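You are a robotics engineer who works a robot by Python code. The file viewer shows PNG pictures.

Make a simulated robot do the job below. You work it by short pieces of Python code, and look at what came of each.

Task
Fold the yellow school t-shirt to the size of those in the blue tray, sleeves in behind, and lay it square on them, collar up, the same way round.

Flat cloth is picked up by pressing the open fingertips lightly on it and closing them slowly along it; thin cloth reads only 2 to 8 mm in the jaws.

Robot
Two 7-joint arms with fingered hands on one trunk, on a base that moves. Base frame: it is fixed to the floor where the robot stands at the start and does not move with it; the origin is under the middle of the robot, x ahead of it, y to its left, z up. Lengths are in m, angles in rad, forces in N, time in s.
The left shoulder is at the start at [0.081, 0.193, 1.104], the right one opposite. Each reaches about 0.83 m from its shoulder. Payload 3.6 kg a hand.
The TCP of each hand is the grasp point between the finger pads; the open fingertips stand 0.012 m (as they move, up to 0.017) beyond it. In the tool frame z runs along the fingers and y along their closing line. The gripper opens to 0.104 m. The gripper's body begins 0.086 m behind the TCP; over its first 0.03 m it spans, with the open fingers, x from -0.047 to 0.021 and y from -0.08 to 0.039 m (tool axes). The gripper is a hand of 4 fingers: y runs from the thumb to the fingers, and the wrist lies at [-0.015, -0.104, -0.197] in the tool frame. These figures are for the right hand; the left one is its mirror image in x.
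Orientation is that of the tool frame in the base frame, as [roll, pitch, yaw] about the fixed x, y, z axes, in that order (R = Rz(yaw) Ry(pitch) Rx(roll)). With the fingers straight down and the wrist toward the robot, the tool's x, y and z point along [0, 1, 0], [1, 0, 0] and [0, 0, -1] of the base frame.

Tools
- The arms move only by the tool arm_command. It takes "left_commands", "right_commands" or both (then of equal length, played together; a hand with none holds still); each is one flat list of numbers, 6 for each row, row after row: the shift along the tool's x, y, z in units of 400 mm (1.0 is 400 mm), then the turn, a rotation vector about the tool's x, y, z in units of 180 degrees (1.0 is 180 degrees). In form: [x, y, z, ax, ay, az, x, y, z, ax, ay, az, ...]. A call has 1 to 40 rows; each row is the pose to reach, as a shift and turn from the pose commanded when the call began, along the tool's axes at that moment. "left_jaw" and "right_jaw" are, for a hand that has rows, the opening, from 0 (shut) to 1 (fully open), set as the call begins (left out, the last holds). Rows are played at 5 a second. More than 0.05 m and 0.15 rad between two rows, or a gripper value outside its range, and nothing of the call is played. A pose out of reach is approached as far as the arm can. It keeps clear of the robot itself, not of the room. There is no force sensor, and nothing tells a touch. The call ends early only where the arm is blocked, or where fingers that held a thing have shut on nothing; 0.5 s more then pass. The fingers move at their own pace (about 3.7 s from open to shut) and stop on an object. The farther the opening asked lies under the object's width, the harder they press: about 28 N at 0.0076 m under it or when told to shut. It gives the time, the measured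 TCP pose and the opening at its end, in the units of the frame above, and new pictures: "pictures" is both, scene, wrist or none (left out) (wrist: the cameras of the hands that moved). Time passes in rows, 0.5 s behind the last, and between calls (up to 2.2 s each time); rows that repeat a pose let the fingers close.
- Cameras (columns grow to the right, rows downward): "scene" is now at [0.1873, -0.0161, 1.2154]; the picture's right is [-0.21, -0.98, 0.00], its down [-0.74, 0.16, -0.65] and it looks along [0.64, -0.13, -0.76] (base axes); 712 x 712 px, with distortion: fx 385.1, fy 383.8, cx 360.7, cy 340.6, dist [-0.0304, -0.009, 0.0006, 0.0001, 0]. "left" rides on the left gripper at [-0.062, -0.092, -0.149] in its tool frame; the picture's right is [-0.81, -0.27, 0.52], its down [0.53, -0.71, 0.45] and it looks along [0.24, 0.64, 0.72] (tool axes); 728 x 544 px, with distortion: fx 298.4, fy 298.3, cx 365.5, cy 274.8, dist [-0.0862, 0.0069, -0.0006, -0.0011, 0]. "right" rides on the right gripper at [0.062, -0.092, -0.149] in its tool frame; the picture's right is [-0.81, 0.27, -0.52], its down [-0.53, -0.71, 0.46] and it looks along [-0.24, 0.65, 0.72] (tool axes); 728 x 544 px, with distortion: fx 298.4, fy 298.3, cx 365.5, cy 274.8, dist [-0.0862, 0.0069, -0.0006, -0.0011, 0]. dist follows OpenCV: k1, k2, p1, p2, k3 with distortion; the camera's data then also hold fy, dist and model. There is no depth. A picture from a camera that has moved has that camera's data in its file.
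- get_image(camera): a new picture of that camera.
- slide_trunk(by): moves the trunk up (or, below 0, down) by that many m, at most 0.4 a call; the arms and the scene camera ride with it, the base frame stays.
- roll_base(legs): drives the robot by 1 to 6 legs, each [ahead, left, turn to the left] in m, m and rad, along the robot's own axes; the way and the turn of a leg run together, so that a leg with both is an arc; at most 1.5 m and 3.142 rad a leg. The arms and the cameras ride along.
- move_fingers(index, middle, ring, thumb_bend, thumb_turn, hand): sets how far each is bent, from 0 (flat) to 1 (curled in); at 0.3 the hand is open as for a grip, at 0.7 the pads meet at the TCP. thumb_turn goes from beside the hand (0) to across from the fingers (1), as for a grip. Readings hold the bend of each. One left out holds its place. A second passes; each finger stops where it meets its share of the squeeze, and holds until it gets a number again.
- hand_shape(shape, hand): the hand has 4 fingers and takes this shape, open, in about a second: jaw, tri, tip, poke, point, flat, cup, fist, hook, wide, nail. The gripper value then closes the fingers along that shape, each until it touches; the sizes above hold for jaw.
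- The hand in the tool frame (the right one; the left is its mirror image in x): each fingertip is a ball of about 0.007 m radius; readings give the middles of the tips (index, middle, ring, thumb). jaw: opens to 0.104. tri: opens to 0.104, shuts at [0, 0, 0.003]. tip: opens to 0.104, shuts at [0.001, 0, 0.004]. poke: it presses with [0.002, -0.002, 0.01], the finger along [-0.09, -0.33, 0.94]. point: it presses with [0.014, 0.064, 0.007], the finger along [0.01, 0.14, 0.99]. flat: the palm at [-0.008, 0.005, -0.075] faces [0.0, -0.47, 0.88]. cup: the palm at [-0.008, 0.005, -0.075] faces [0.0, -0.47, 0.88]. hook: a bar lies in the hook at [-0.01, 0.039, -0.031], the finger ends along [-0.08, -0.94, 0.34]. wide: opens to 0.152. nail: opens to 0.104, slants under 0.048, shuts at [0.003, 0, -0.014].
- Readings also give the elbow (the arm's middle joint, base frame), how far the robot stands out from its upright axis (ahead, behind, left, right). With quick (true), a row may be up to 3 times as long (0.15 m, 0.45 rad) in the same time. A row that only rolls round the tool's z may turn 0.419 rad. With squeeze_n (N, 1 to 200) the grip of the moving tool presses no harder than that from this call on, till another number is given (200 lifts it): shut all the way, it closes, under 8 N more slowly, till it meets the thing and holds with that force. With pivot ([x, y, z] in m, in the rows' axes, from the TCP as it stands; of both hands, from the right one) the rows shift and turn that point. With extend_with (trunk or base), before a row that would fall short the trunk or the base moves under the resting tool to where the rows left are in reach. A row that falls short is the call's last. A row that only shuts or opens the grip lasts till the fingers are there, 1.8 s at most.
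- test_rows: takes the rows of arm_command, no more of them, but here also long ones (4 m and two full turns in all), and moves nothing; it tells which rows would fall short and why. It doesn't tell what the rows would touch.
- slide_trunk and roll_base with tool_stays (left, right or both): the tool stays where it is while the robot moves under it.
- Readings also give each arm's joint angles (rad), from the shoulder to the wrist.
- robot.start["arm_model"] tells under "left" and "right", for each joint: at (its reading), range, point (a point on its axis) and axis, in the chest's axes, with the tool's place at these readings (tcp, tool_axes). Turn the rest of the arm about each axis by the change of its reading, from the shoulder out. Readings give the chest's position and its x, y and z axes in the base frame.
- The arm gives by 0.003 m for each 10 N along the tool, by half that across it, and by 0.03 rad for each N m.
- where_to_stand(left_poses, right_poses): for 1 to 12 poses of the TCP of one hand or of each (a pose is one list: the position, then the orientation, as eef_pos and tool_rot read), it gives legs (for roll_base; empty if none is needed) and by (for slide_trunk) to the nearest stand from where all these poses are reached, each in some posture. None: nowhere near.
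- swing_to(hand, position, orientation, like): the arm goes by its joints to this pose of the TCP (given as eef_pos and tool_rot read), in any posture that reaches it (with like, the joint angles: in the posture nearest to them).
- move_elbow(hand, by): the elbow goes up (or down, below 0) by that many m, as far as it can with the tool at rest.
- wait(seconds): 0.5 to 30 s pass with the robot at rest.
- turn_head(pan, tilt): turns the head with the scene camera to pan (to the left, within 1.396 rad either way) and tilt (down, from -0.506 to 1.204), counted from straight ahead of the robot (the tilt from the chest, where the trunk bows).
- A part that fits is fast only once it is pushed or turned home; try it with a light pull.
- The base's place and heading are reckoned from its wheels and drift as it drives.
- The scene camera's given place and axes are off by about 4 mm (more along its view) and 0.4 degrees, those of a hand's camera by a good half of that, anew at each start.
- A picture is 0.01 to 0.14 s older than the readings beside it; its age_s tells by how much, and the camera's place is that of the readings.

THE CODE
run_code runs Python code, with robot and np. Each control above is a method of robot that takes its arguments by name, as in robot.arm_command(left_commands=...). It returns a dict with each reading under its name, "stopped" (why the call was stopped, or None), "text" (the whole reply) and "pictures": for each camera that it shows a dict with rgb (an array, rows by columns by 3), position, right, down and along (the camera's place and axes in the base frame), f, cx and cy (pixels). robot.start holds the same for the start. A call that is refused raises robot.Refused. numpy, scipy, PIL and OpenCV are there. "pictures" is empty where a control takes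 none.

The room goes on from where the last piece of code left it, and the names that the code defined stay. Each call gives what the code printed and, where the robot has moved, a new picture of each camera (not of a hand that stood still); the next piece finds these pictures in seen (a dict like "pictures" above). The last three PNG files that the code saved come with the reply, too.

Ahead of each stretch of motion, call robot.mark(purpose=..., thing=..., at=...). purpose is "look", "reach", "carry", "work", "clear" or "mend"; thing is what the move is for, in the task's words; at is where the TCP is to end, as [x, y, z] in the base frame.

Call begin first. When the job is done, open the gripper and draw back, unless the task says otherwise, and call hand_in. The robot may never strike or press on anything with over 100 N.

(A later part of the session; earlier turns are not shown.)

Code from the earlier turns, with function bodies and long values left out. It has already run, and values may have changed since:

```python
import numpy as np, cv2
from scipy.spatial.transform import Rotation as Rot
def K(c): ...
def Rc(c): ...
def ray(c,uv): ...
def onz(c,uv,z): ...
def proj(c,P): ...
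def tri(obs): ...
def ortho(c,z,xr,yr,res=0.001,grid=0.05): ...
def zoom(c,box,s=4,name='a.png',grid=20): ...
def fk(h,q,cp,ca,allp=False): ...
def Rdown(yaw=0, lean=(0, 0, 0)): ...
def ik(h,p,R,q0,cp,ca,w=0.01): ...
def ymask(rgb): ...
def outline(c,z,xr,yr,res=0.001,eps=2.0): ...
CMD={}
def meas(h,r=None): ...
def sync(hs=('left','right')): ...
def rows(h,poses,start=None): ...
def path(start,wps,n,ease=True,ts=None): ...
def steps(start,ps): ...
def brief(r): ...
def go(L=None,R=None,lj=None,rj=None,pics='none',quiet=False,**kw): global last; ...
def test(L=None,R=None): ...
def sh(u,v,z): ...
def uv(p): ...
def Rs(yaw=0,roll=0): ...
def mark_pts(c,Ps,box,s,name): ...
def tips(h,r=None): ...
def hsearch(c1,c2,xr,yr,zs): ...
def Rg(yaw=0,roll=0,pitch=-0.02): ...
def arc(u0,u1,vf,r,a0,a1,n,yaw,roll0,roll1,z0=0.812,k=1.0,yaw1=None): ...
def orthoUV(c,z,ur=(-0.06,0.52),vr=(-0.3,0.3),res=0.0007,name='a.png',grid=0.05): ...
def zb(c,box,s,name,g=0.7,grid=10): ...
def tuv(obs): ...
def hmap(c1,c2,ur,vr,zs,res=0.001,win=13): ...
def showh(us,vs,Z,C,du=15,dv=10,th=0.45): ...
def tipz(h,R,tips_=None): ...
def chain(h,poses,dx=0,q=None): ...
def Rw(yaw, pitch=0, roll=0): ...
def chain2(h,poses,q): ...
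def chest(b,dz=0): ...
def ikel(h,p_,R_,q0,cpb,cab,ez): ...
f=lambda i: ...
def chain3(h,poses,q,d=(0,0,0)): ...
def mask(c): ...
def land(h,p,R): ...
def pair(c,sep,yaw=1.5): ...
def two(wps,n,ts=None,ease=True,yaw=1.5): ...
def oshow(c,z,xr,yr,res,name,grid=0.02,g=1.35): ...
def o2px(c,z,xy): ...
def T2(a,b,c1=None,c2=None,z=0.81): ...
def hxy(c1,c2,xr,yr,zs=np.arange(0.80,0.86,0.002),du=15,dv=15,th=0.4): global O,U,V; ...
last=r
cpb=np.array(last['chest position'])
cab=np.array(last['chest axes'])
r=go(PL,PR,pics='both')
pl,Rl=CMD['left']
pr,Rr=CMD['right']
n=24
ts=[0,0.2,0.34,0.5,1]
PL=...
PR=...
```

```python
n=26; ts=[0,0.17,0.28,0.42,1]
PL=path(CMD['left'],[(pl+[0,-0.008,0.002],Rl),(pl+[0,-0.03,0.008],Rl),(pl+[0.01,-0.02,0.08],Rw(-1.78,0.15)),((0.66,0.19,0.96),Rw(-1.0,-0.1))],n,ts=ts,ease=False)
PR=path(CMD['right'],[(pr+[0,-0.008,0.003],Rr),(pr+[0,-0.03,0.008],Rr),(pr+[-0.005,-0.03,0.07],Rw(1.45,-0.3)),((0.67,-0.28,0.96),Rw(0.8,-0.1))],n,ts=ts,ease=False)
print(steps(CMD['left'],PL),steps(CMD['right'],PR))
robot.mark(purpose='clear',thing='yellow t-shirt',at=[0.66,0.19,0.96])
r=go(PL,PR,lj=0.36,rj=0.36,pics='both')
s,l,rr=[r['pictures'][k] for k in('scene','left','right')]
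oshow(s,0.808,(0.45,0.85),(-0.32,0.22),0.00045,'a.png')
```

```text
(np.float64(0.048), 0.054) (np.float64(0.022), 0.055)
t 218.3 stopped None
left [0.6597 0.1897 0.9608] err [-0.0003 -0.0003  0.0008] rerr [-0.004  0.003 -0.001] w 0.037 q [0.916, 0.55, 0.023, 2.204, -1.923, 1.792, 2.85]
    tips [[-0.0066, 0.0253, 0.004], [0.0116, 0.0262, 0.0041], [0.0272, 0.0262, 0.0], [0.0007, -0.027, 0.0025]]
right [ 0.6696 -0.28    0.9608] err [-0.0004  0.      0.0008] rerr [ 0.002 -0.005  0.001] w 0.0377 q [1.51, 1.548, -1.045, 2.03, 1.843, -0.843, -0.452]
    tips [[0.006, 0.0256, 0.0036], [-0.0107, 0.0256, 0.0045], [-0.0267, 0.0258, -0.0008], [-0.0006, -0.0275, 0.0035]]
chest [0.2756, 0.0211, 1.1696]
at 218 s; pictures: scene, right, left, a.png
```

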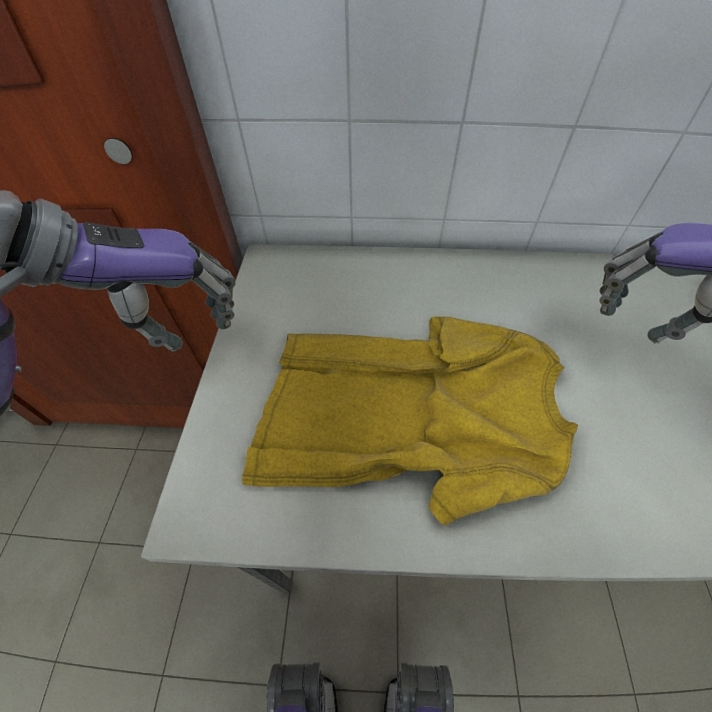

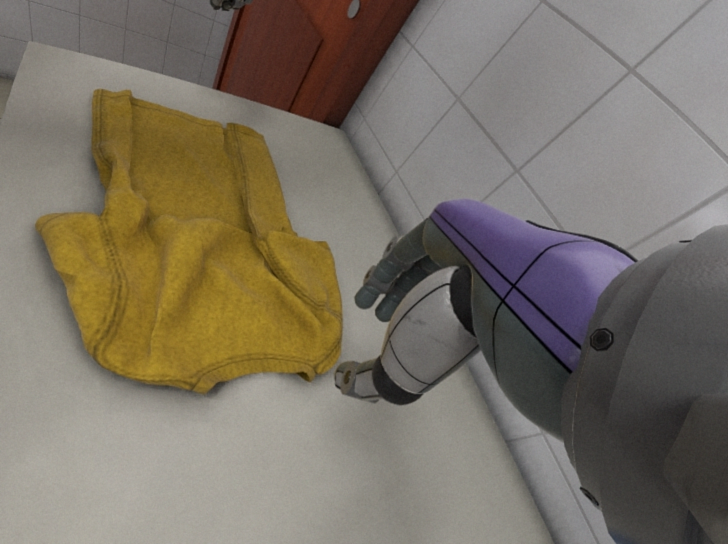

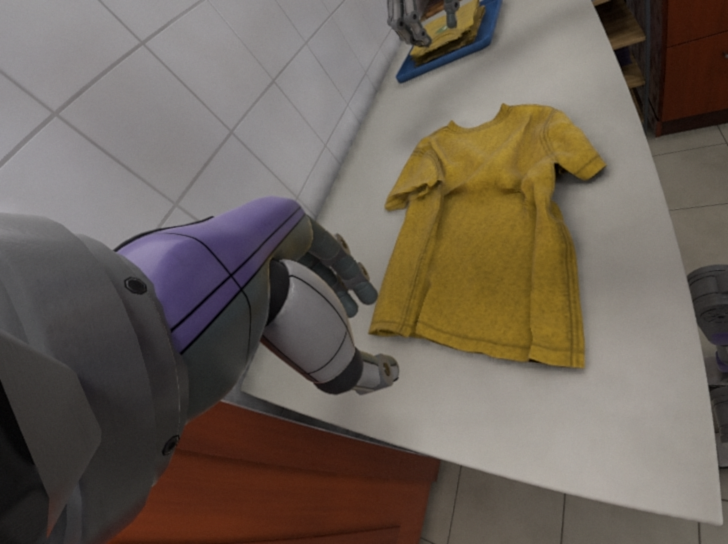

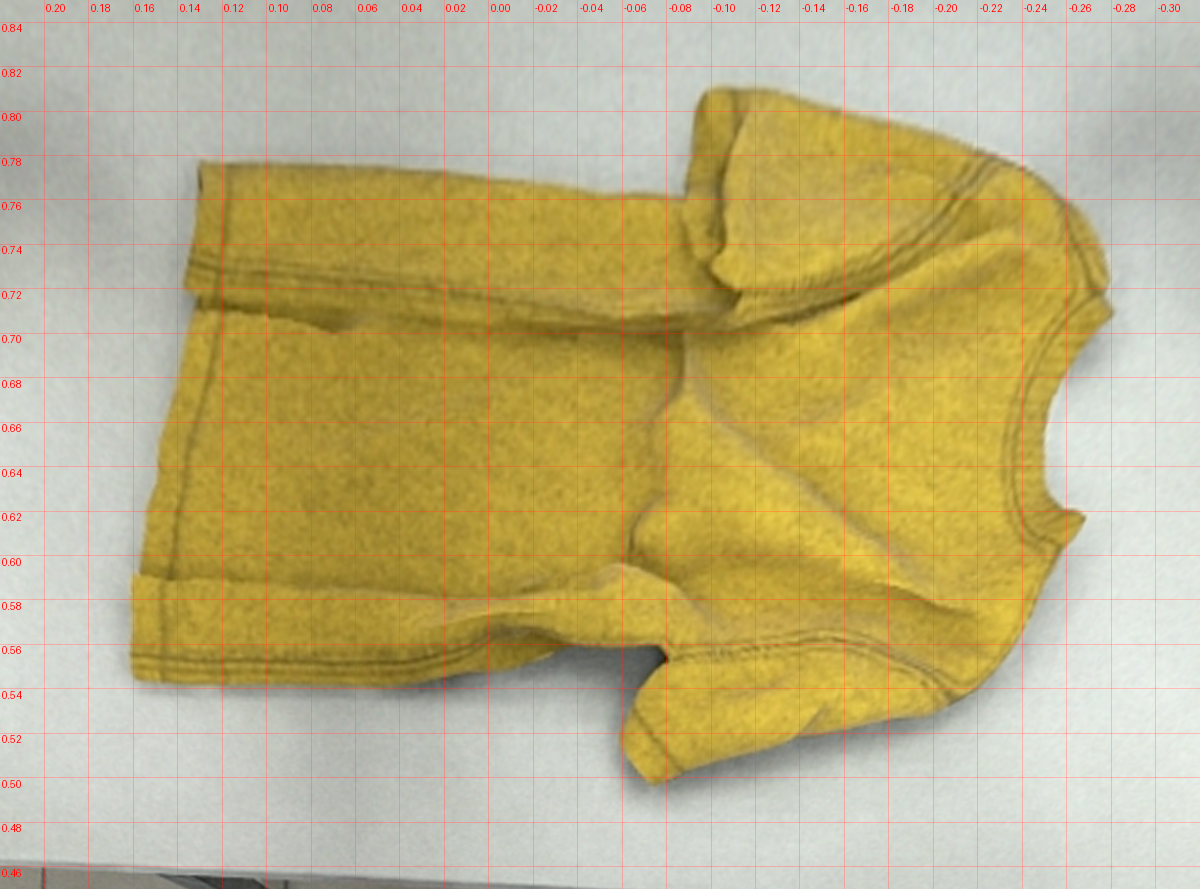

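```python
sM,lM,rM=s,l,rr
zb(l,(355,290,600,385),5,'a.png'); zb(l,(370,90,620,260),4,'b.png'); zb(rr,(25,80,350,400),3,'c.png')
hxy(s,l,(0.49,0.82),(-0.29,0.17),du=15,dv=20)
```

```text
165  145  125  105   85   65   45   25    5  -15  -35  -55  -75  -95 -115 -135 -155 -175 -195 -215 -235 -255 -275
  815    .    .    .    .    .    .    .    .    .    .    .    .    .    0    .   38   30    .    .    .    .    .   38
  800    .    .    .    .    .    .    .    .    .    .    .    .    2    2   36   28    .    .    .    .    .    .    .
  785    .    .    .    .    .    .    .    .    .    .    .    .    .   48   36   36   40   38   34    .    .    .    .
  770    .   10   12    .    .    .    .    .    .    .    .    .    .   36   24   38   42   40   40    .    .    .    .
  755   48    .   14   16    .    .    .    .    .    .    .    .    .    6    8   32   44    .   42   40    .   20    .
  740    .    .   14   16    .    .    .    .    .    .    .    .    .    .   34    .   16   16   16   12    8   20   18
  725    .    6    .    .    .    .    .    .    .    .    .    .    0    .    .    .    2   10   14   12    8    .    .
  710    .   10    .    .    .    .    .   58    .    .    .    .    0    0    .    .    4   12   16    .    .    4    6
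  695    .    8   14    .    .    .    .    .    .    .    .    .   20    .    .   52   10   16    .    .    .    .    .
  680    0    8   12    .    .    .    .    .    .    .    .    .   16    .    .   58    .    .    .    .    .   56    .
  665    2    8   12    .    .   30    .    .    .    .    .    .   18    .    .    .    .    .    .    .    .    6    4
  650    4    8   12    .    .    .    .    .   34    .    .    .    .    .    .    .    .    .    .    .    .    8    .
  635    6   30   14    .    .    .    .    .    .    .    .    .    .    .    .   38    .    .    .    .    .    .    .
  620    6   30    .    .    .    .    .    .    .    .    .   14   14    .    .    .    .    .   44    .    .    .    .
  605    8    .    .    .    .    .    .    .    .    .    .   12    .    .    .   40    .    .    .   22    .   18   18
  590   14    .    6    .    .    .    .    .    .    6   14    .    .    .    .    .    .    .    .    .   18   18    .
  575   18    .    .    .    .    .    .    .   18   12   16    .   42    .    .    .    .    .    .    .    .    .    4
  560   10    .    .    .    .    .    .    8   16   12    .    .    4   12    4    4    .    .    .    .    .    .    .
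  545   12    .    .    .    .    .    .    .    .    .    .   10   18   44    8    6    .    .    .    .    .    .    .
  530    .    .    .    .    .    .    .    0    0    2    0   10   18    .    .    4    4    2    0    4    .    .    .
  515    .    .    .    .    .    .    .    .    .    .   16    .    .   54    .    4    4    2    2    6    .    .    .
  500    .    .    .    .    .    .    .    .    .    .   14    .    .   44    0    0    2    .    .    .    .    .    .
at 218 s; pictures: a.png, b.png, c.png
```

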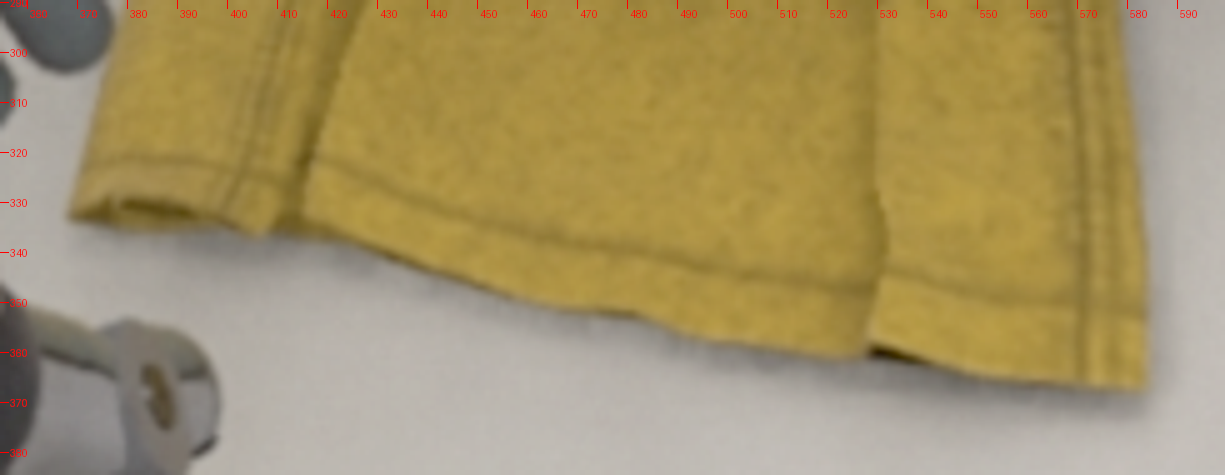

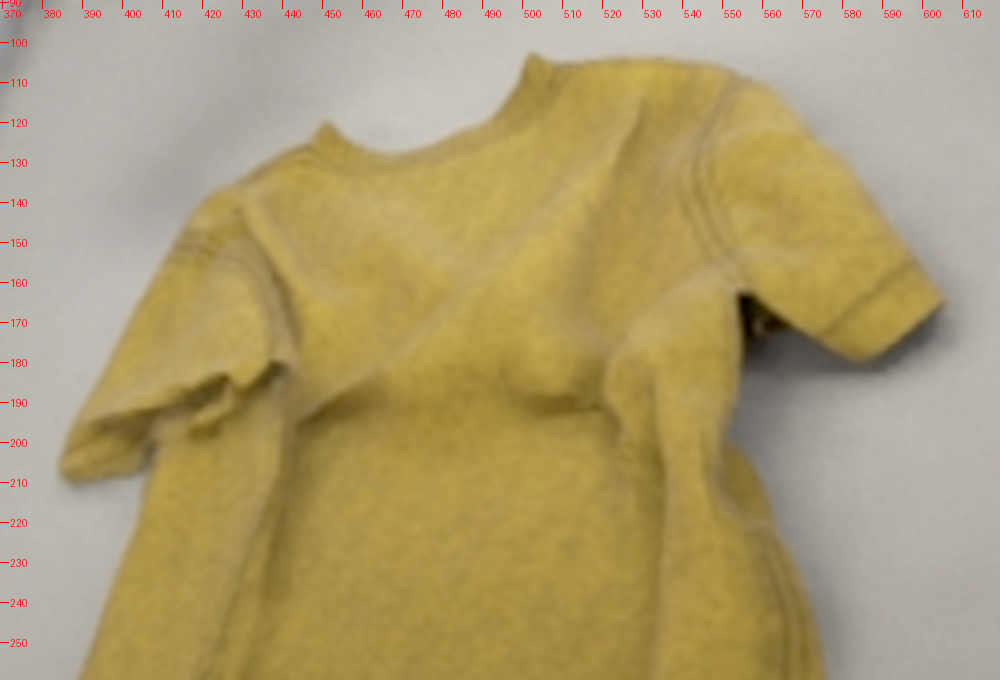

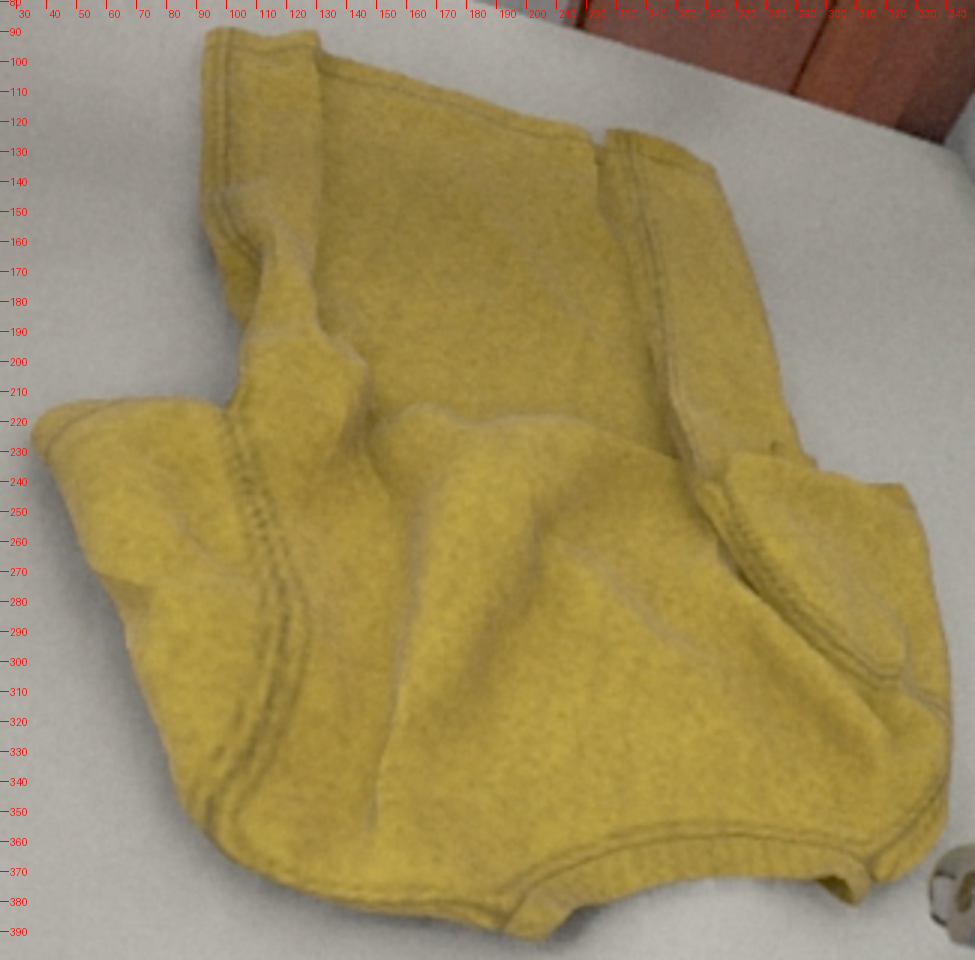

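```python
Y0=-0.1
pL=np.array((0.660,0.095,0.8115)); pR=np.array((0.655,-0.185,0.8115))
n=14
PL=path(CMD['left'],[(pL+[0,0.01,0.045],Rw(-0.25,0)),(pL,Rw(Y0,0))],n); PR=path(CMD['right'],[(pR+[0,-0.01,0.045],Rw(0.15,0)),(pR,Rw(0.0,0))],n)
print(steps(CMD['left'],PL),steps(CMD['right'],PR))
PL2=path(PL[-1],[(pL+[0.005,0.04,0],Rw(Y0,0))],6)
test(PL+PL2,PR+[PR[-1]]*6)
chain3('left',PL[3::5]+PL2[-1:],np.array(last['left_joint angles'])); chain3('right',PR[3::5],np.array(last['right_joint angles']))
```

```text
(np.float64(0.017), 0.085) (np.float64(0.017), 0.076)
left hand would fall short: row 9, 10, 11, 12, 13, 14, 15, 16, 17, 18, 19, 20 (row 9: joint 5, 7 at its end (1 is at the shoulder); short by 0.015 m and 0.07 rad; another posture of the arm reaches the last pose; with extend_with the robot looks for a place from which the rows are in reach)
left fingertips at the last pose, as now bent (base frame): [[0.69, 0.126, 0.808], [0.691, 0.143, 0.808], [0.693, 0.159, 0.812], [0.637, 0.137, 0.809]]
right fingertips at the last pose, as now bent (base frame): [[0.681, -0.179, 0.808], [0.681, -0.196, 0.808], [0.681, -0.212, 0.812], [0.628, -0.185, 0.809]]
left [0.66  0.16  0.948] err 0.000 0.00 [ 0.89  0.32  0.    2.31 -2.27  1.93  2.97] elbow [0.44 0.31 0.9 ] wrist [0.59 0.26 1.14]
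left [0.66  0.116 0.883] err 0.008 0.09 [ 0.68  0.01 -0.06  2.34 -2.83  1.86  2.97] elbow [0.38 0.21 0.86] wrist [0.57 0.2  1.07]
left [0.66  0.095 0.812] err 0.023 0.30 [ 0.45 -0.06  0.01  2.23 -2.83  1.52  2.97] elbow [0.31 0.2  0.85] wrist [0.56 0.2  0.99]
left [0.665 0.135 0.812] err 0.018 0.23 [ 0.47 -0.01  0.06  2.24 -2.83  1.55  2.97] elbow [0.31 0.21 0.85] wrist [0.56 0.23 0.99]
right [ 0.663 -0.249  0.943] err 0.000 0.00 [ 1.49  1.52 -1.07  2.19  1.47 -0.8   0.05] elbow [ 0.33 -0.48  1.15] wrist [ 0.58 -0.33  1.13]
right [ 0.655 -0.204  0.879] err 0.000 0.00 [ 1.32  1.32 -1.09  2.34  0.78 -1.04  0.88] elbow [ 0.37 -0.47  1.1 ] wrist [ 0.56 -0.25  1.07]
right [ 0.655 -0.185  0.812] err 0.000 0.00 [ 1.17  1.13 -1.15  2.29  0.43 -1.23  1.22] elbow [ 0.4  -0.44  1.04] wrist [ 0.55 -0.2   1.01]
at 218 s; pictures: scene
```

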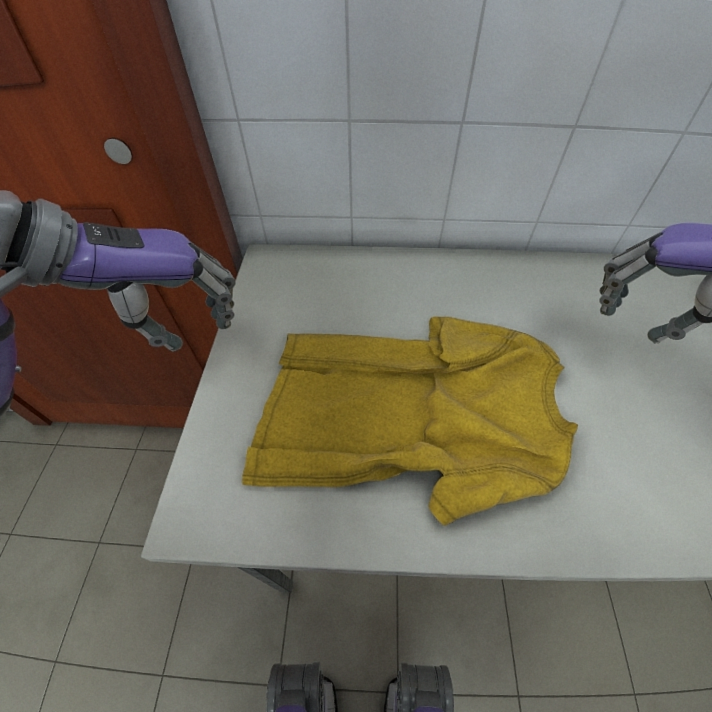

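```python
d=np.array([-0.10,-0.06,0])
q=chain3('left',[((0.66,0.10,0.92),Rw(Y0,0)),(pL,Rw(Y0,0)),((0.56,0.175,0.82),Rw(0,-0.3)),((0.62,0.175,0.96),Rw(0,0)),((0.69,0.175,0.825),Rw(0,0.4))],np.array([1.3,1.2,-1.1,2.0,0.6,-1.1,1.0]),d)
q0=ik('left',np.array((0.66,0.10,0.92)),Rw(Y0,0),np.array([1.3,1.2,-1.1,2.0,0.6,-1.1,1.0]),cpb+d,cab)[0]
chain3('right',[(pR,Rw(0,0)),((0.795,-0.115,0.822),Rw(0,0.25)),((0.70,-0.14,0.95),Rw(0,0)),((0.60,-0.16,0.83),Rw(0,-0.4)),((0.515,-0.085,0.82),Rw(-0.2,-0.3)),((0.62,-0.15,1.02),Rw(0,0)),((0.56,-0.15,0.95),Rw(0,-0.1)),((0.73,-0.15,0.835),Rw(0,0.4))],np.array(last['right_joint angles']),d)
```

```text
left [0.66 0.1  0.92] err 0.000 0.00 [ 1.57  0.83 -1.1   2.03  0.77 -1.43  0.98] elbow [0.4  0.36 1.06] wrist [0.56 0.13 1.12]
left [0.66  0.095 0.812] err 0.000 0.00 [ 1.39  0.79 -1.2   1.91  0.54 -1.22  1.03] elbow [0.39 0.35 1.02] wrist [0.56 0.12 1.01]
left [0.56  0.175 0.82 ] err 0.000 0.00 [ 1.05  1.23 -1.24  2.38 -0.09 -1.13  1.51] elbow [0.27 0.44 1.05] wrist [0.4  0.19 0.98]
left [0.62  0.175 0.96 ] err 0.000 0.00 [ 1.55  1.09 -0.97  2.21  0.91 -1.47  1.01] elbow [0.35 0.42 1.09] wrist [0.52 0.19 1.16]
left [0.69  0.175 0.825] err 0.000 0.00 [ 1.54  0.72 -1.09  1.44  1.02 -1.42  0.63] elbow [0.42 0.34 1.04] wrist [0.67 0.19 1.05]
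right [ 0.655 -0.185  0.812] err 0.000 0.00 [ 1.28  0.75 -1.06  1.93  0.47 -1.32  1.03] elbow [ 0.37 -0.43  0.99] wrist [ 0.55 -0.2   1.01]
right [ 0.795 -0.115  0.822] err 0.000 0.00 [ 1.64  0.15 -1.    0.82  0.72 -1.27  0.55] elbow [ 0.48 -0.26  1.04] wrist [ 0.74 -0.13  1.04]
right [ 0.7  -0.14  0.95] err 0.000 0.00 [ 1.54  0.53 -0.9   1.83  0.63 -1.65  0.9 ] elbow [ 0.44 -0.37  1.03] wrist [ 0.6  -0.15  1.15]
right [ 0.6  -0.16  0.83] err 0.000 0.00 [ 1.01  0.81 -1.13  2.27 -0.21 -1.34  1.31] elbow [ 0.31 -0.44  0.96] wrist [ 0.43 -0.17  0.97]
right [ 0.515 -0.085  0.82 ] err 0.000 0.00 [ 0.91  0.45 -1.26  2.31 -0.44 -1.87  1.31] elbow [ 0.31 -0.34  0.89] wrist [ 0.36 -0.07  0.98]
right [ 0.62 -0.15  1.02] err 0.000 0.00 [ 1.55  0.56 -0.74  2.16  0.75 -1.98  0.99] elbow [ 0.44 -0.38  1.04] wrist [ 0.52 -0.16  1.22]
right [ 0.56 -0.15  0.95] err 0.000 0.00 [ 1.3   0.68 -0.85  2.47  0.51 -1.9   1.13] elbow [ 0.39 -0.41  1.  ] wrist [ 0.44 -0.16  1.14]
right [ 0.73  -0.15   0.835] err 0.000 0.00 [ 1.52  0.29 -0.85  1.16  0.72 -1.58  0.57] elbow [ 0.46 -0.3   1.02] wrist [ 0.71 -0.16  1.06]
at 218 s; pictures: none, as the robot has not moved
```

```python
def eul(R): return [float(v) for v in Rot.from_matrix(R).as_euler('xyz')]
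robot.mark(purpose='reach',thing='yellow t-shirt',at=[0.66,0.095,0.812])
r=robot.roll_base(legs=[[-0.10,-0.06,0]]); last=r; sync(); print(r['robot x, y, heading'],r['stopped'])
r=robot.swing_to(hand='left',position=[0.66,0.10,0.92],orientation=eul(Rw(Y0,0)),like=[float(v) for v in q0]); last=r; sync(); brief(r)
cpb=np.array(last['chest position']); cab=np.array(last['chest axes'])
s=robot.get_image(camera='scene')['pictures']['scene']
oshow(s,0.808,(0.45,0.85),(-0.32,0.22),0.00045,'a.png')
```

```text
[0.1235, -0.0363, -0.01] None
t 224.6 stopped None
left [0.66   0.0999 0.92  ] err [0. 0. 0.] rerr [0. 0. 0.] w 0.037 q [1.562, 0.827, -1.086, 2.033, 0.764, -1.431, 0.972]
    tips [[-0.0066, 0.0253, 0.004], [0.0116, 0.0262, 0.0041], [0.0272, 0.0262, 0.0], [0.0007, -0.027, 0.0025]]
right [ 0.5688 -0.3397  0.9608] err [0. 0. 0.] rerr [0. 0. 0.] w 0.0377 q [1.51, 1.548, -1.045, 2.028, 1.845, -0.843, -0.452]
    tips [[0.006, 0.0256, 0.0036], [-0.0107, 0.0256, 0.0045], [-0.0267, 0.0258, -0.0008], [-0.0006, -0.0275, 0.0035]]
chest [0.1751, -0.038, 1.1694]
at 225 s; pictures: scene, right, left, a.png
```

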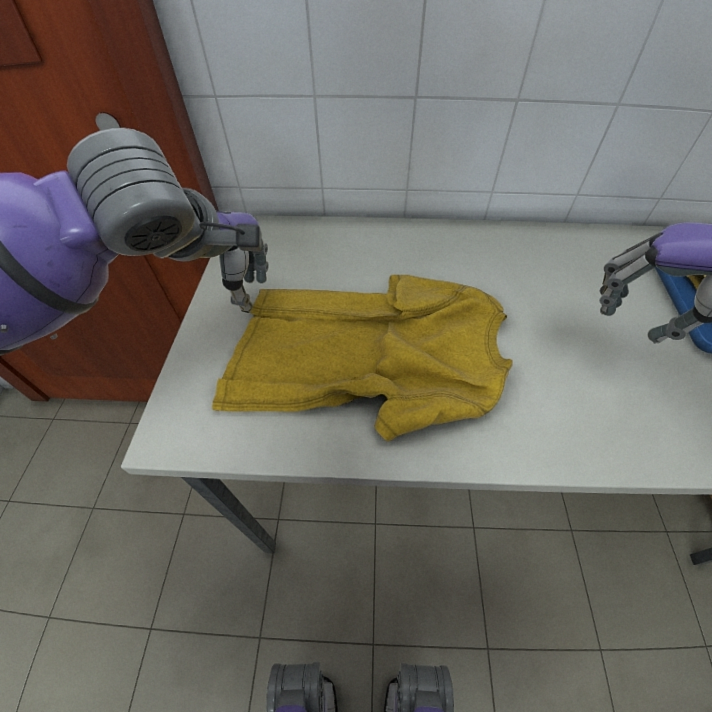

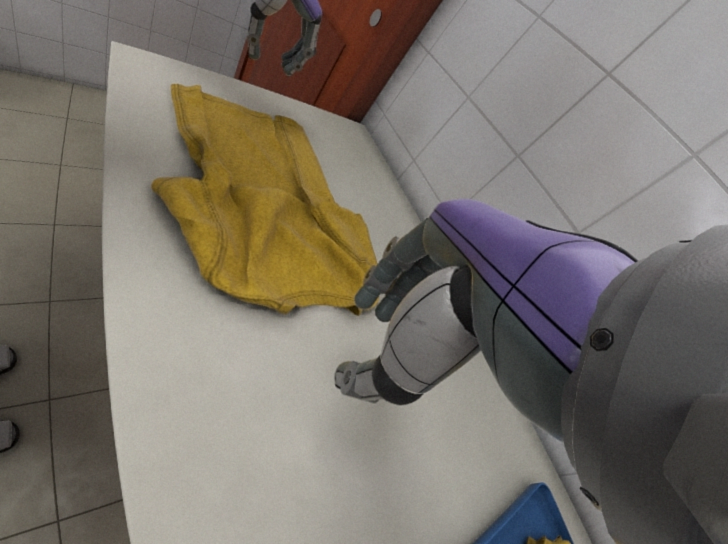

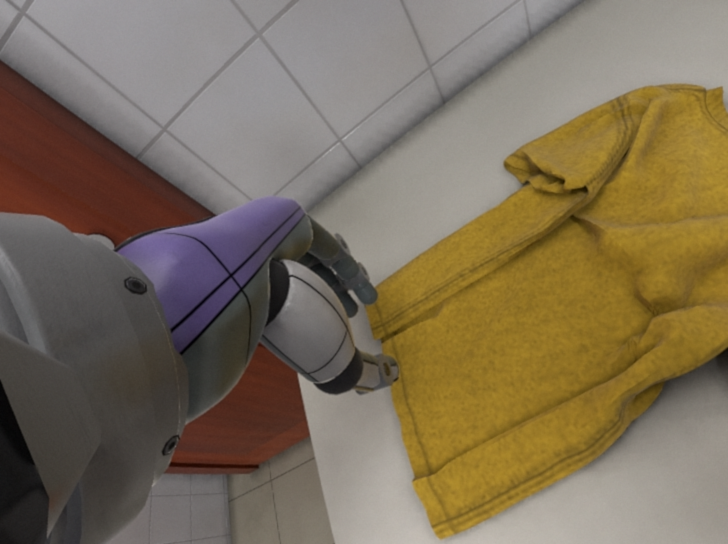

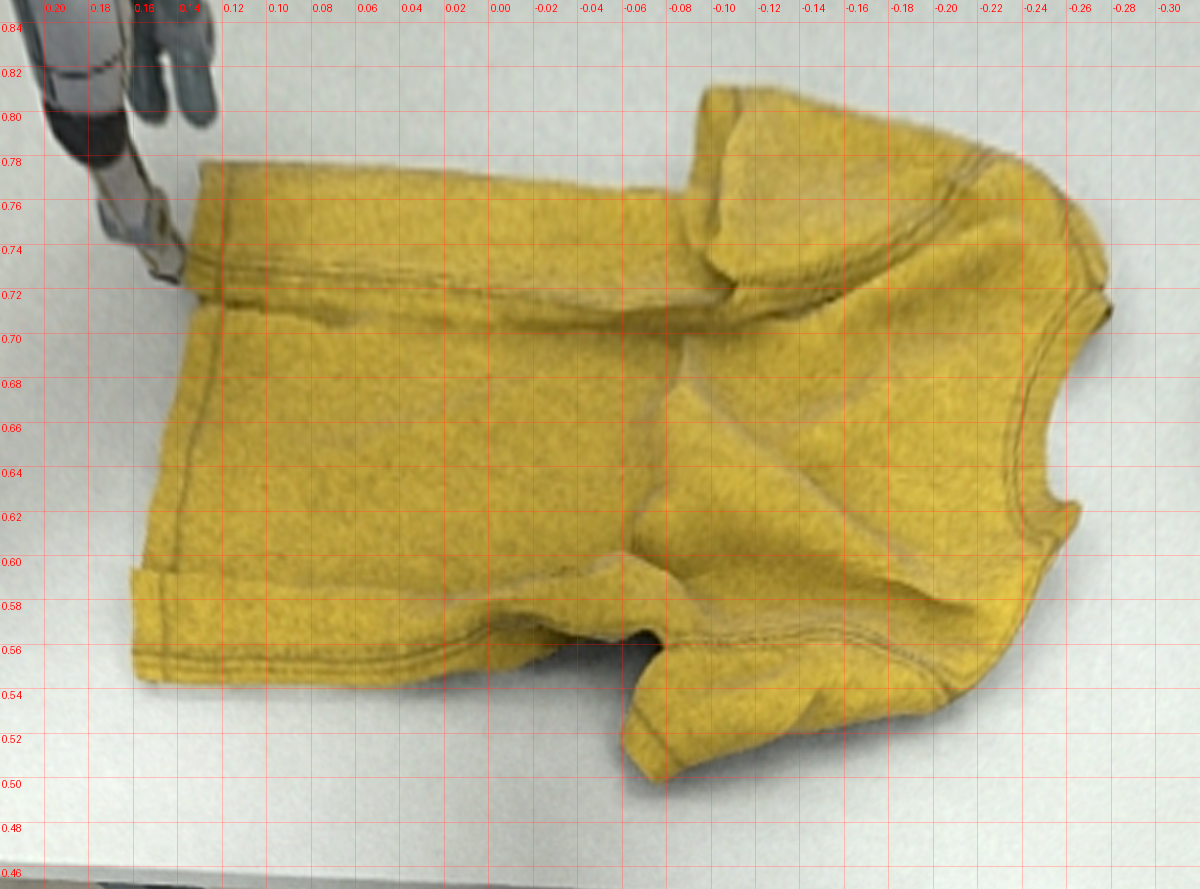

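```python
pL=np.array((0.662,0.09,0.8125)); pR=np.array((0.66,-0.185,0.812))
n=15
PL=path(CMD['left'],[(pL+[0,0.003,0.04],Rw(Y0,0)),(pL,Rw(Y0,0))],n); PR=path(CMD['right'],[(pR+[-0.005,-0.015,0.055],Rw(0.12,0)),(pR,Rw(0.0,0))],n)
print(steps(CMD['left'],PL),steps(CMD['right'],PR))
PL2=path(PL[-1],[(pL+[0.004,0.04,0],Rw(Y0,0))],7)
test(PL+PL2,PR+[PR[-1]]*7)
robot.mark(purpose='mend',thing='yellow t-shirt',at=[0.666,0.13,0.8125])
r=go(PL,PR,lj=0.78,rj=0.68)
r=go(PL2,None,pics='both')
s=r['pictures']['scene']; l=r['pictures']['left']; rr=robot.get_image(camera='right')['pictures']['right']
oshow(s,0.808,(0.45,0.85),(-0.32,0.22),0.00045,'a.png')
```

```text
(np.float64(0.009), 0.001) (np.float64(0.021), 0.077)
every row is in reach
left fingertips at the last pose, as now bent (base frame): [[0.691, 0.122, 0.808], [0.692, 0.139, 0.808], [0.694, 0.155, 0.812], [0.639, 0.133, 0.81]]
right fingertips at the last pose, as now bent (base frame): [[0.686, -0.179, 0.808], [0.686, -0.196, 0.808], [0.686, -0.212, 0.812], [0.633, -0.185, 0.809]]
t 228.1 stopped None
left [0.6624 0.0897 0.8146] err [ 0.0004 -0.0003  0.0021] rerr [-0.002 -0.001  0.002] w 0.0814 q [1.391, 0.773, -1.192, 1.904, 0.543, -1.236, 1.028]
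    tips [[-0.0053, 0.0471, 0.0041], [0.0109, 0.0482, 0.0033], [0.0274, 0.048, 0.0002], [0.0005, -0.048, 0.0024]]
right [ 0.6602 -0.1853  0.8125] err [ 0.0002 -0.0003  0.0005] rerr [-0.002  0.002  0.003] w 0.0707 q [1.415, 0.782, -1.225, 1.902, 0.531, -1.262, 1.108]
    tips [[0.0062, 0.0421, 0.0044], [-0.0108, 0.0419, 0.0035], [-0.0272, 0.0427, 0.0006], [0.0001, -0.0439, 0.0032]]
chest [0.1748, -0.0381, 1.1694]
t 230.0 stopped None
left [0.6658 0.1296 0.8139] err [-0.0002 -0.0004  0.0014] rerr [-0.002  0.001  0.   ] w 0.0814 q [1.374, 0.871, -1.162, 1.897, 0.599, -1.154, 0.962]
    tips [[-0.0064, 0.048, 0.0039], [0.0109, 0.0482, 0.0033], [0.0274, 0.048, 0.0002], [0.0001, -0.0491, 0.0026]]
right [ 0.6597 -0.1851  0.8123] err [-0.0003 -0.0001  0.0003] rerr [-0.002 -0.002 -0.002] w 0.071 q [1.41, 0.782, -1.225, 1.906, 0.522, -1.265, 1.117]
    tips [[0.0062, 0.0421, 0.0044], [-0.0111, 0.0429, 0.0045], [-0.0272, 0.0427, 0.0006], [0.0001, -0.0439, 0.0032]]
chest [0.1749, -0.0382, 1.1694]
at 230 s; pictures: scene, right, left, a.png
```

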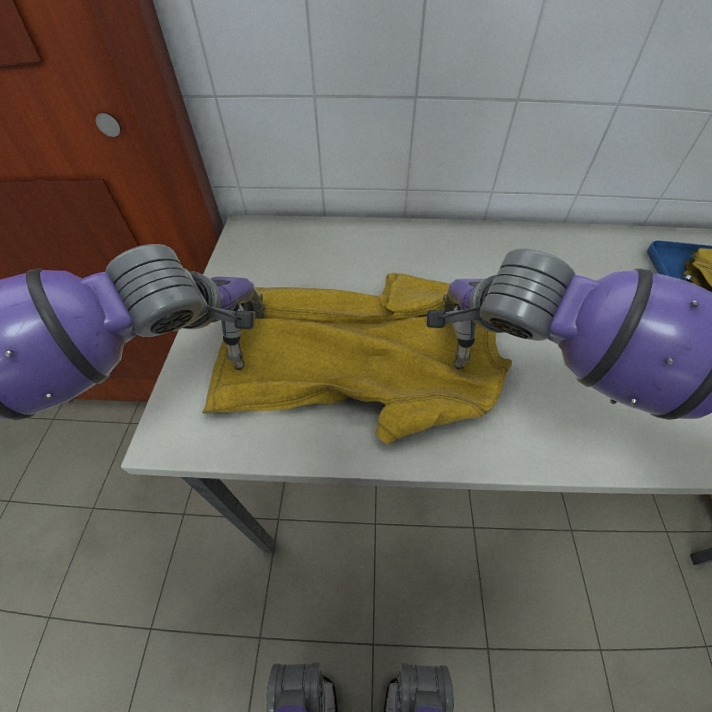

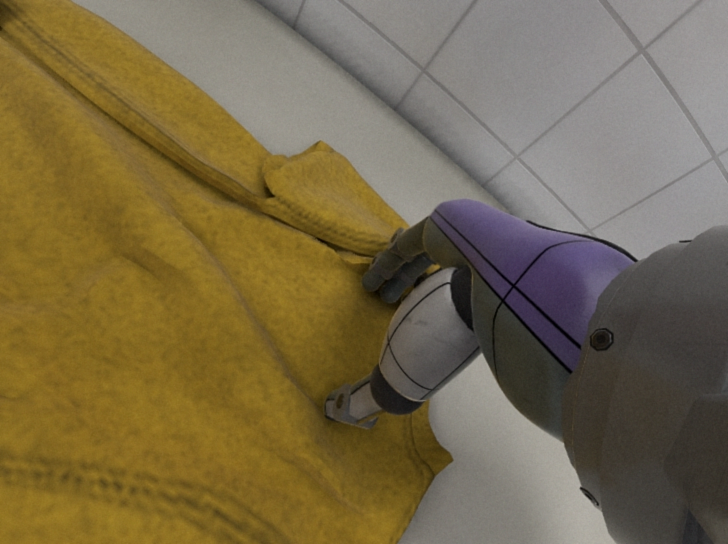

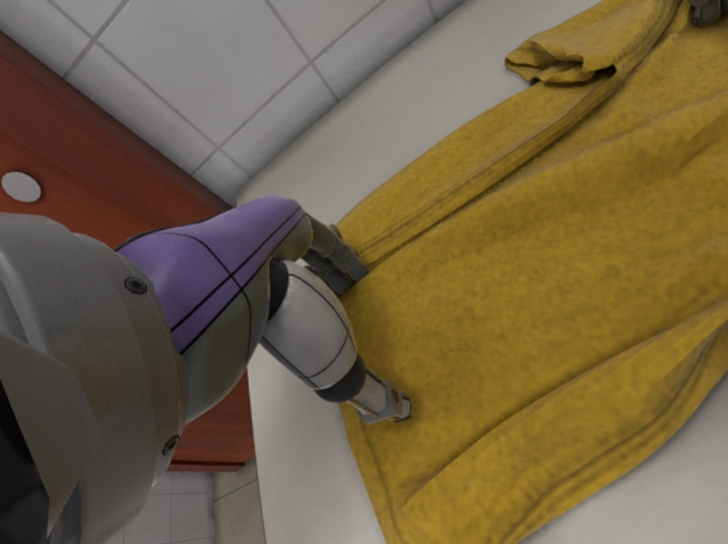

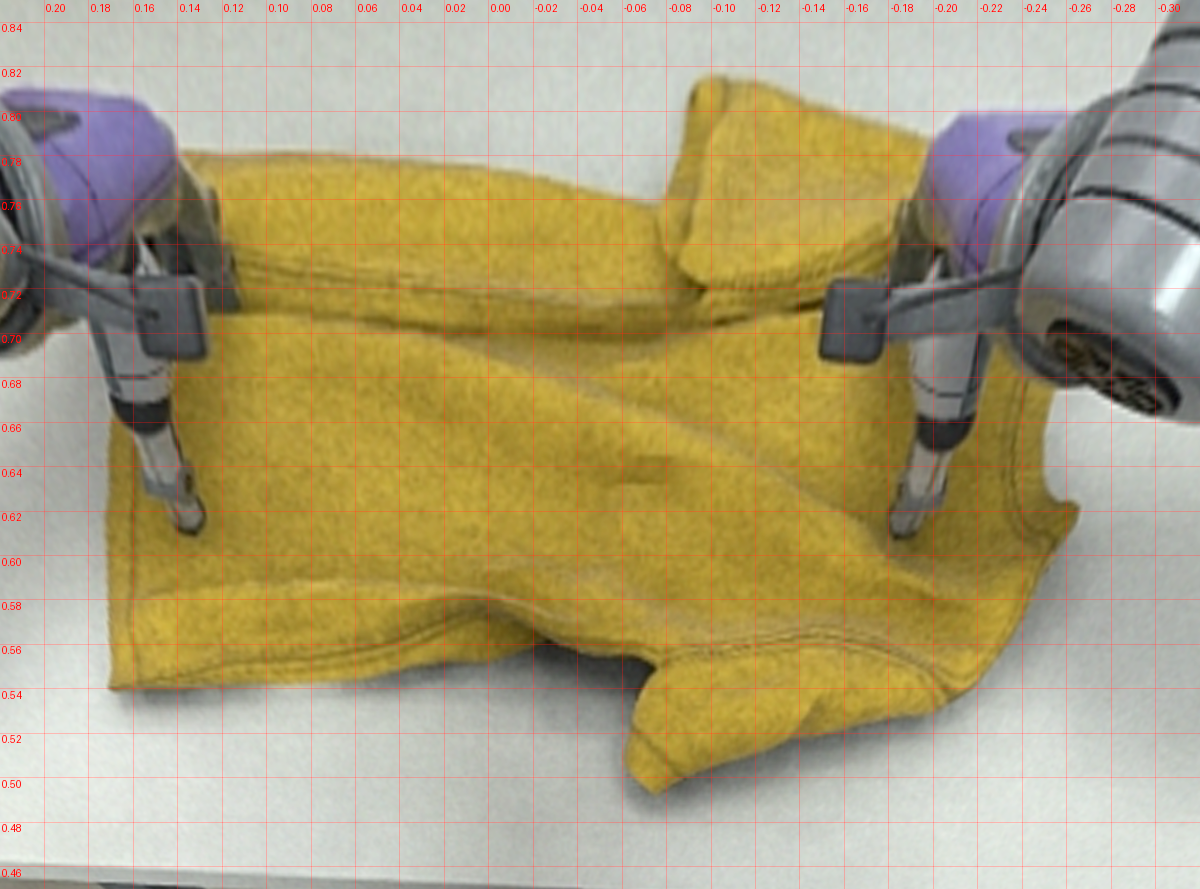

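```python
zb(rr,(230,120,440,290),5,'a.png'); zb(l,(490,0,728,130),4,'b.png'); zb(s,(360,255,480,335),8,'c.png')
```

```text
at 230 s; pictures: a.png, b.png, c.png
```

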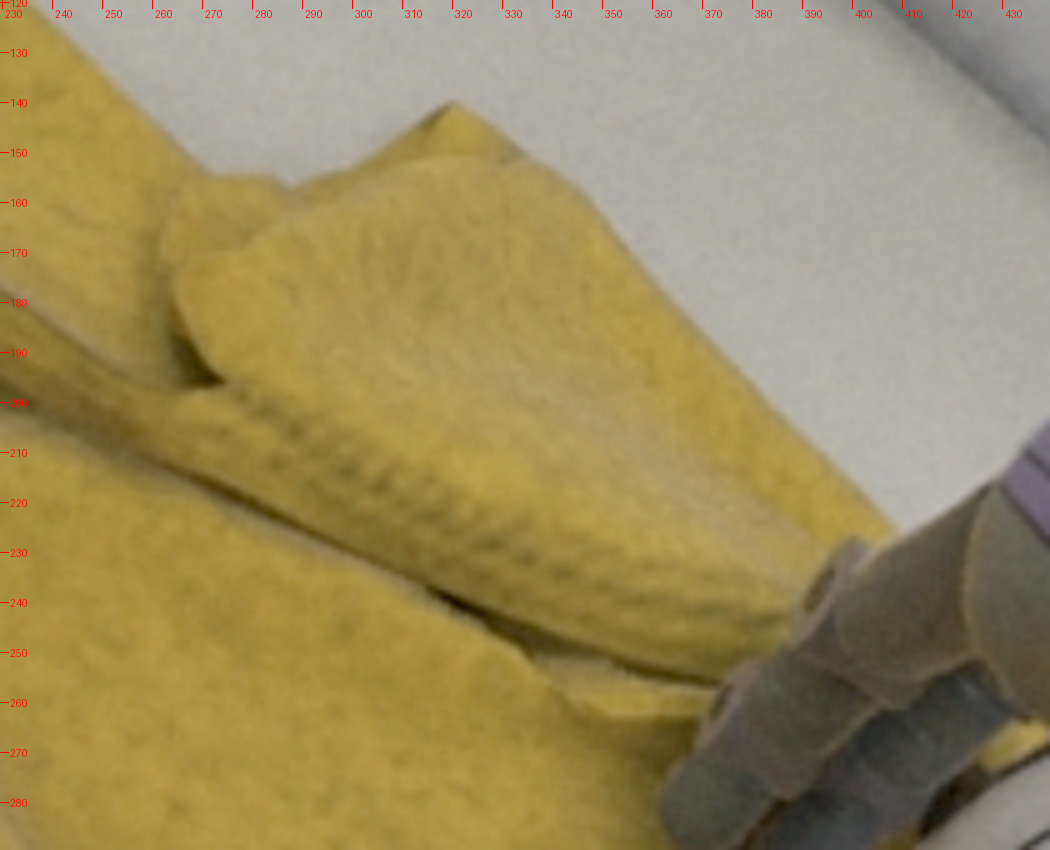

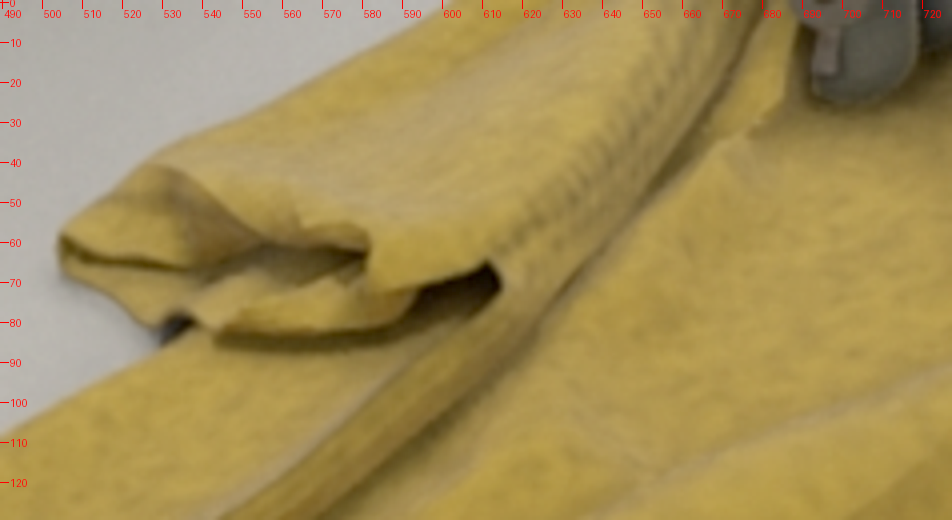

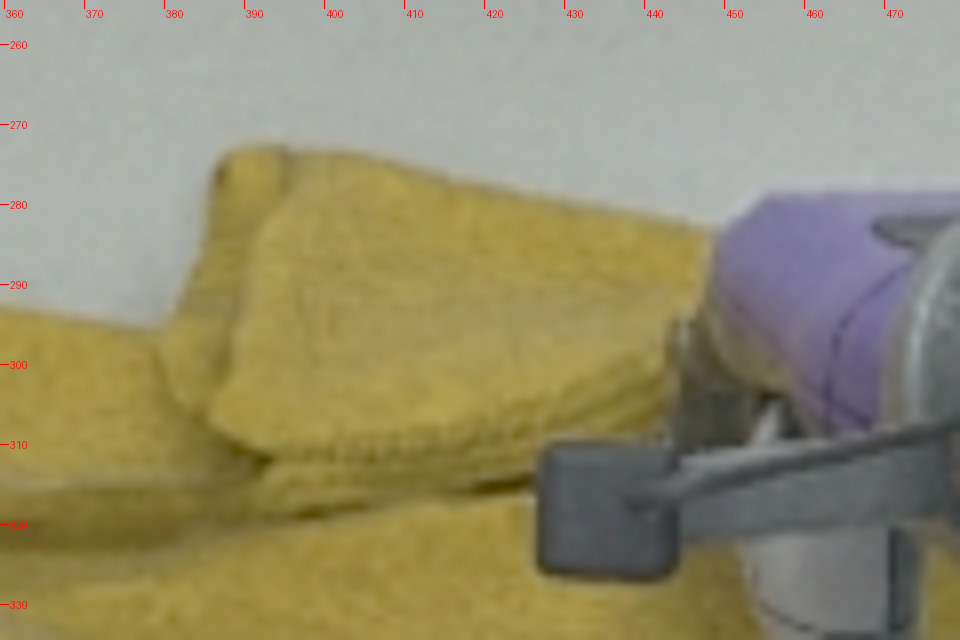

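```python
print('tip',tri([(s,(387,274)),(l,(505,59)),(rr,(320,140))]))
print('crook',tri([(s,(393,312)),(l,(612,68)),(rr,(274,196))]))
print('crest',tri([(s,(396,276)),(l,(531,41)),(rr,(327,152))]))
print('inner',tri([(s,(380,297)),(l,(543,82)),(rr,(268,156))]))
for px in [(347,158),(380,197),(405,222)]: print(onz(rr,px,0.82))
hxy(s,rr,(0.68,0.83),(-0.2,-0.06),du=10,dv=10)
```

```text
tip (array([ 0.814 , -0.091 ,  0.8059]), [0.0012, 0.0013, 0.002])
crook (array([ 0.7109, -0.0953,  0.8178]), [0.0002, 0.0014, 0.0016])
crest (array([ 0.7943, -0.1044,  0.8161]), [0.003, 0.0019, 0.0047])
inner (array([ 0.7489, -0.0739,  0.8119]), [0.003, 0.0016, 0.0034])
[ 0.7909 -0.1192  0.82  ]
[ 0.7738 -0.1587  0.82  ]
[ 0.7664 -0.1868  0.82  ]
       -65  -75  -85  -95 -105 -115 -125 -135 -145 -155 -165 -175 -185 -195
  825    .    .    .    .    .    .    .    .   16    .   54    .   50   50
  815    .    6    6    .    .    .    .    .    .    .    .    .    .    .
  805    .    6    8    8    .    .    .    .    .    .    .    .    .    0
  795    .    6    8    8    .    .    .    .    .    .    .    .    .   20
  785    4    4    6    .    .    .    .    .    .    .    .    .    .   22
  775    .    4    4   18   18    .    .    .    .    .    .    .   28   10
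  765    .    .    .   20   22    .    .    .    .    .    0    0   22   18
  755    .    .    .   22   22    .    .    .    .    0    6    6   28   24
  745    .    .    .   24   24    .    0    0    6    8   10   38   36   32
  735    .    .   26   26    .    4    6    8   12   16   28   44   42   40
  725    .   22   24   26    .    .   16   16    .    .   46   46   50   50
  715    .   24   26   54    .    .    .    .    .    .   50   58   58    .
  705    .   28   32    .    .    .    .    .    .    .   58   58    .    .
  695    .    .    .    .    .    .    .    .    .    .    .   58    .    .
  685   40   12   10    .    .   50    .    .    .    .   56    .    .    .
at 230 s; pictures: none, as the robot has not moved
```

```python
gr=(np.array((0.798,-0.114,0.818)),Rw(0.3,0.25))
PR=path(CMD['right'],[(pR+[0.01,0.005,0.045],Rw(0.03,0.03)),(gr[0]+[-0.005,-0.003,0.045],Rw(0.27,0.22)),gr],13,ts=[0,0.2,0.72,1])
y_=gr[1][:,1].copy(); y_[2]=0
PR2=path(PR[-1],[(gr[0]-0.008*y_+[0,0,-0.0055],gr[1])],8,ease=False); PR2+=[PR2[-1]]
print(steps(CMD['right'],PR)); test(R=PR+PR2)
robot.mark(purpose='reach',thing='sleeve of the yellow t-shirt',at=[float(v) for v in gr[0]])
r=go(None,PR,rj=0.39,pics='both')
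s=r['pictures']['scene']; rr=r['pictures']['right']; zb(rr,(220,190,460,430),4,'a.png')
```

```text
(np.float64(0.036), 0.059)
every row is in reach
right fingertips at the last pose, as now bent (base frame): [[0.827, -0.099, 0.798], [0.833, -0.115, 0.798], [0.838, -0.13, 0.801], [0.749, -0.129, 0.82]]
t 233.2 stopped None
left [0.6658 0.1302 0.8142] err [-0.0002  0.0002  0.0017] rerr [-0.    -0.002  0.002] w 0.0818 q [1.372, 0.871, -1.162, 1.897, 0.595, -1.154, 0.963]
    tips [[-0.0064, 0.048, 0.0039], [0.0109, 0.0482, 0.0033], [0.0274, 0.048, 0.0002], [0.0001, -0.0491, 0.0026]]
right [ 0.7981 -0.1141  0.8182] err [ 0.0001 -0.0001  0.0002] rerr [ 0.003 -0.002  0.   ] w 0.0403 q [1.719, 0.161, -1.171, 0.723, 1.011, -1.131, 0.213]
    tips [[0.0062, 0.0263, 0.0039], [-0.0112, 0.0283, 0.0039], [-0.0272, 0.0282, 0.0014], [-0.0005, -0.0293, 0.0028]]
chest [0.1747, -0.0381, 1.1698]
at 233 s; pictures: scene, right, a.png
```

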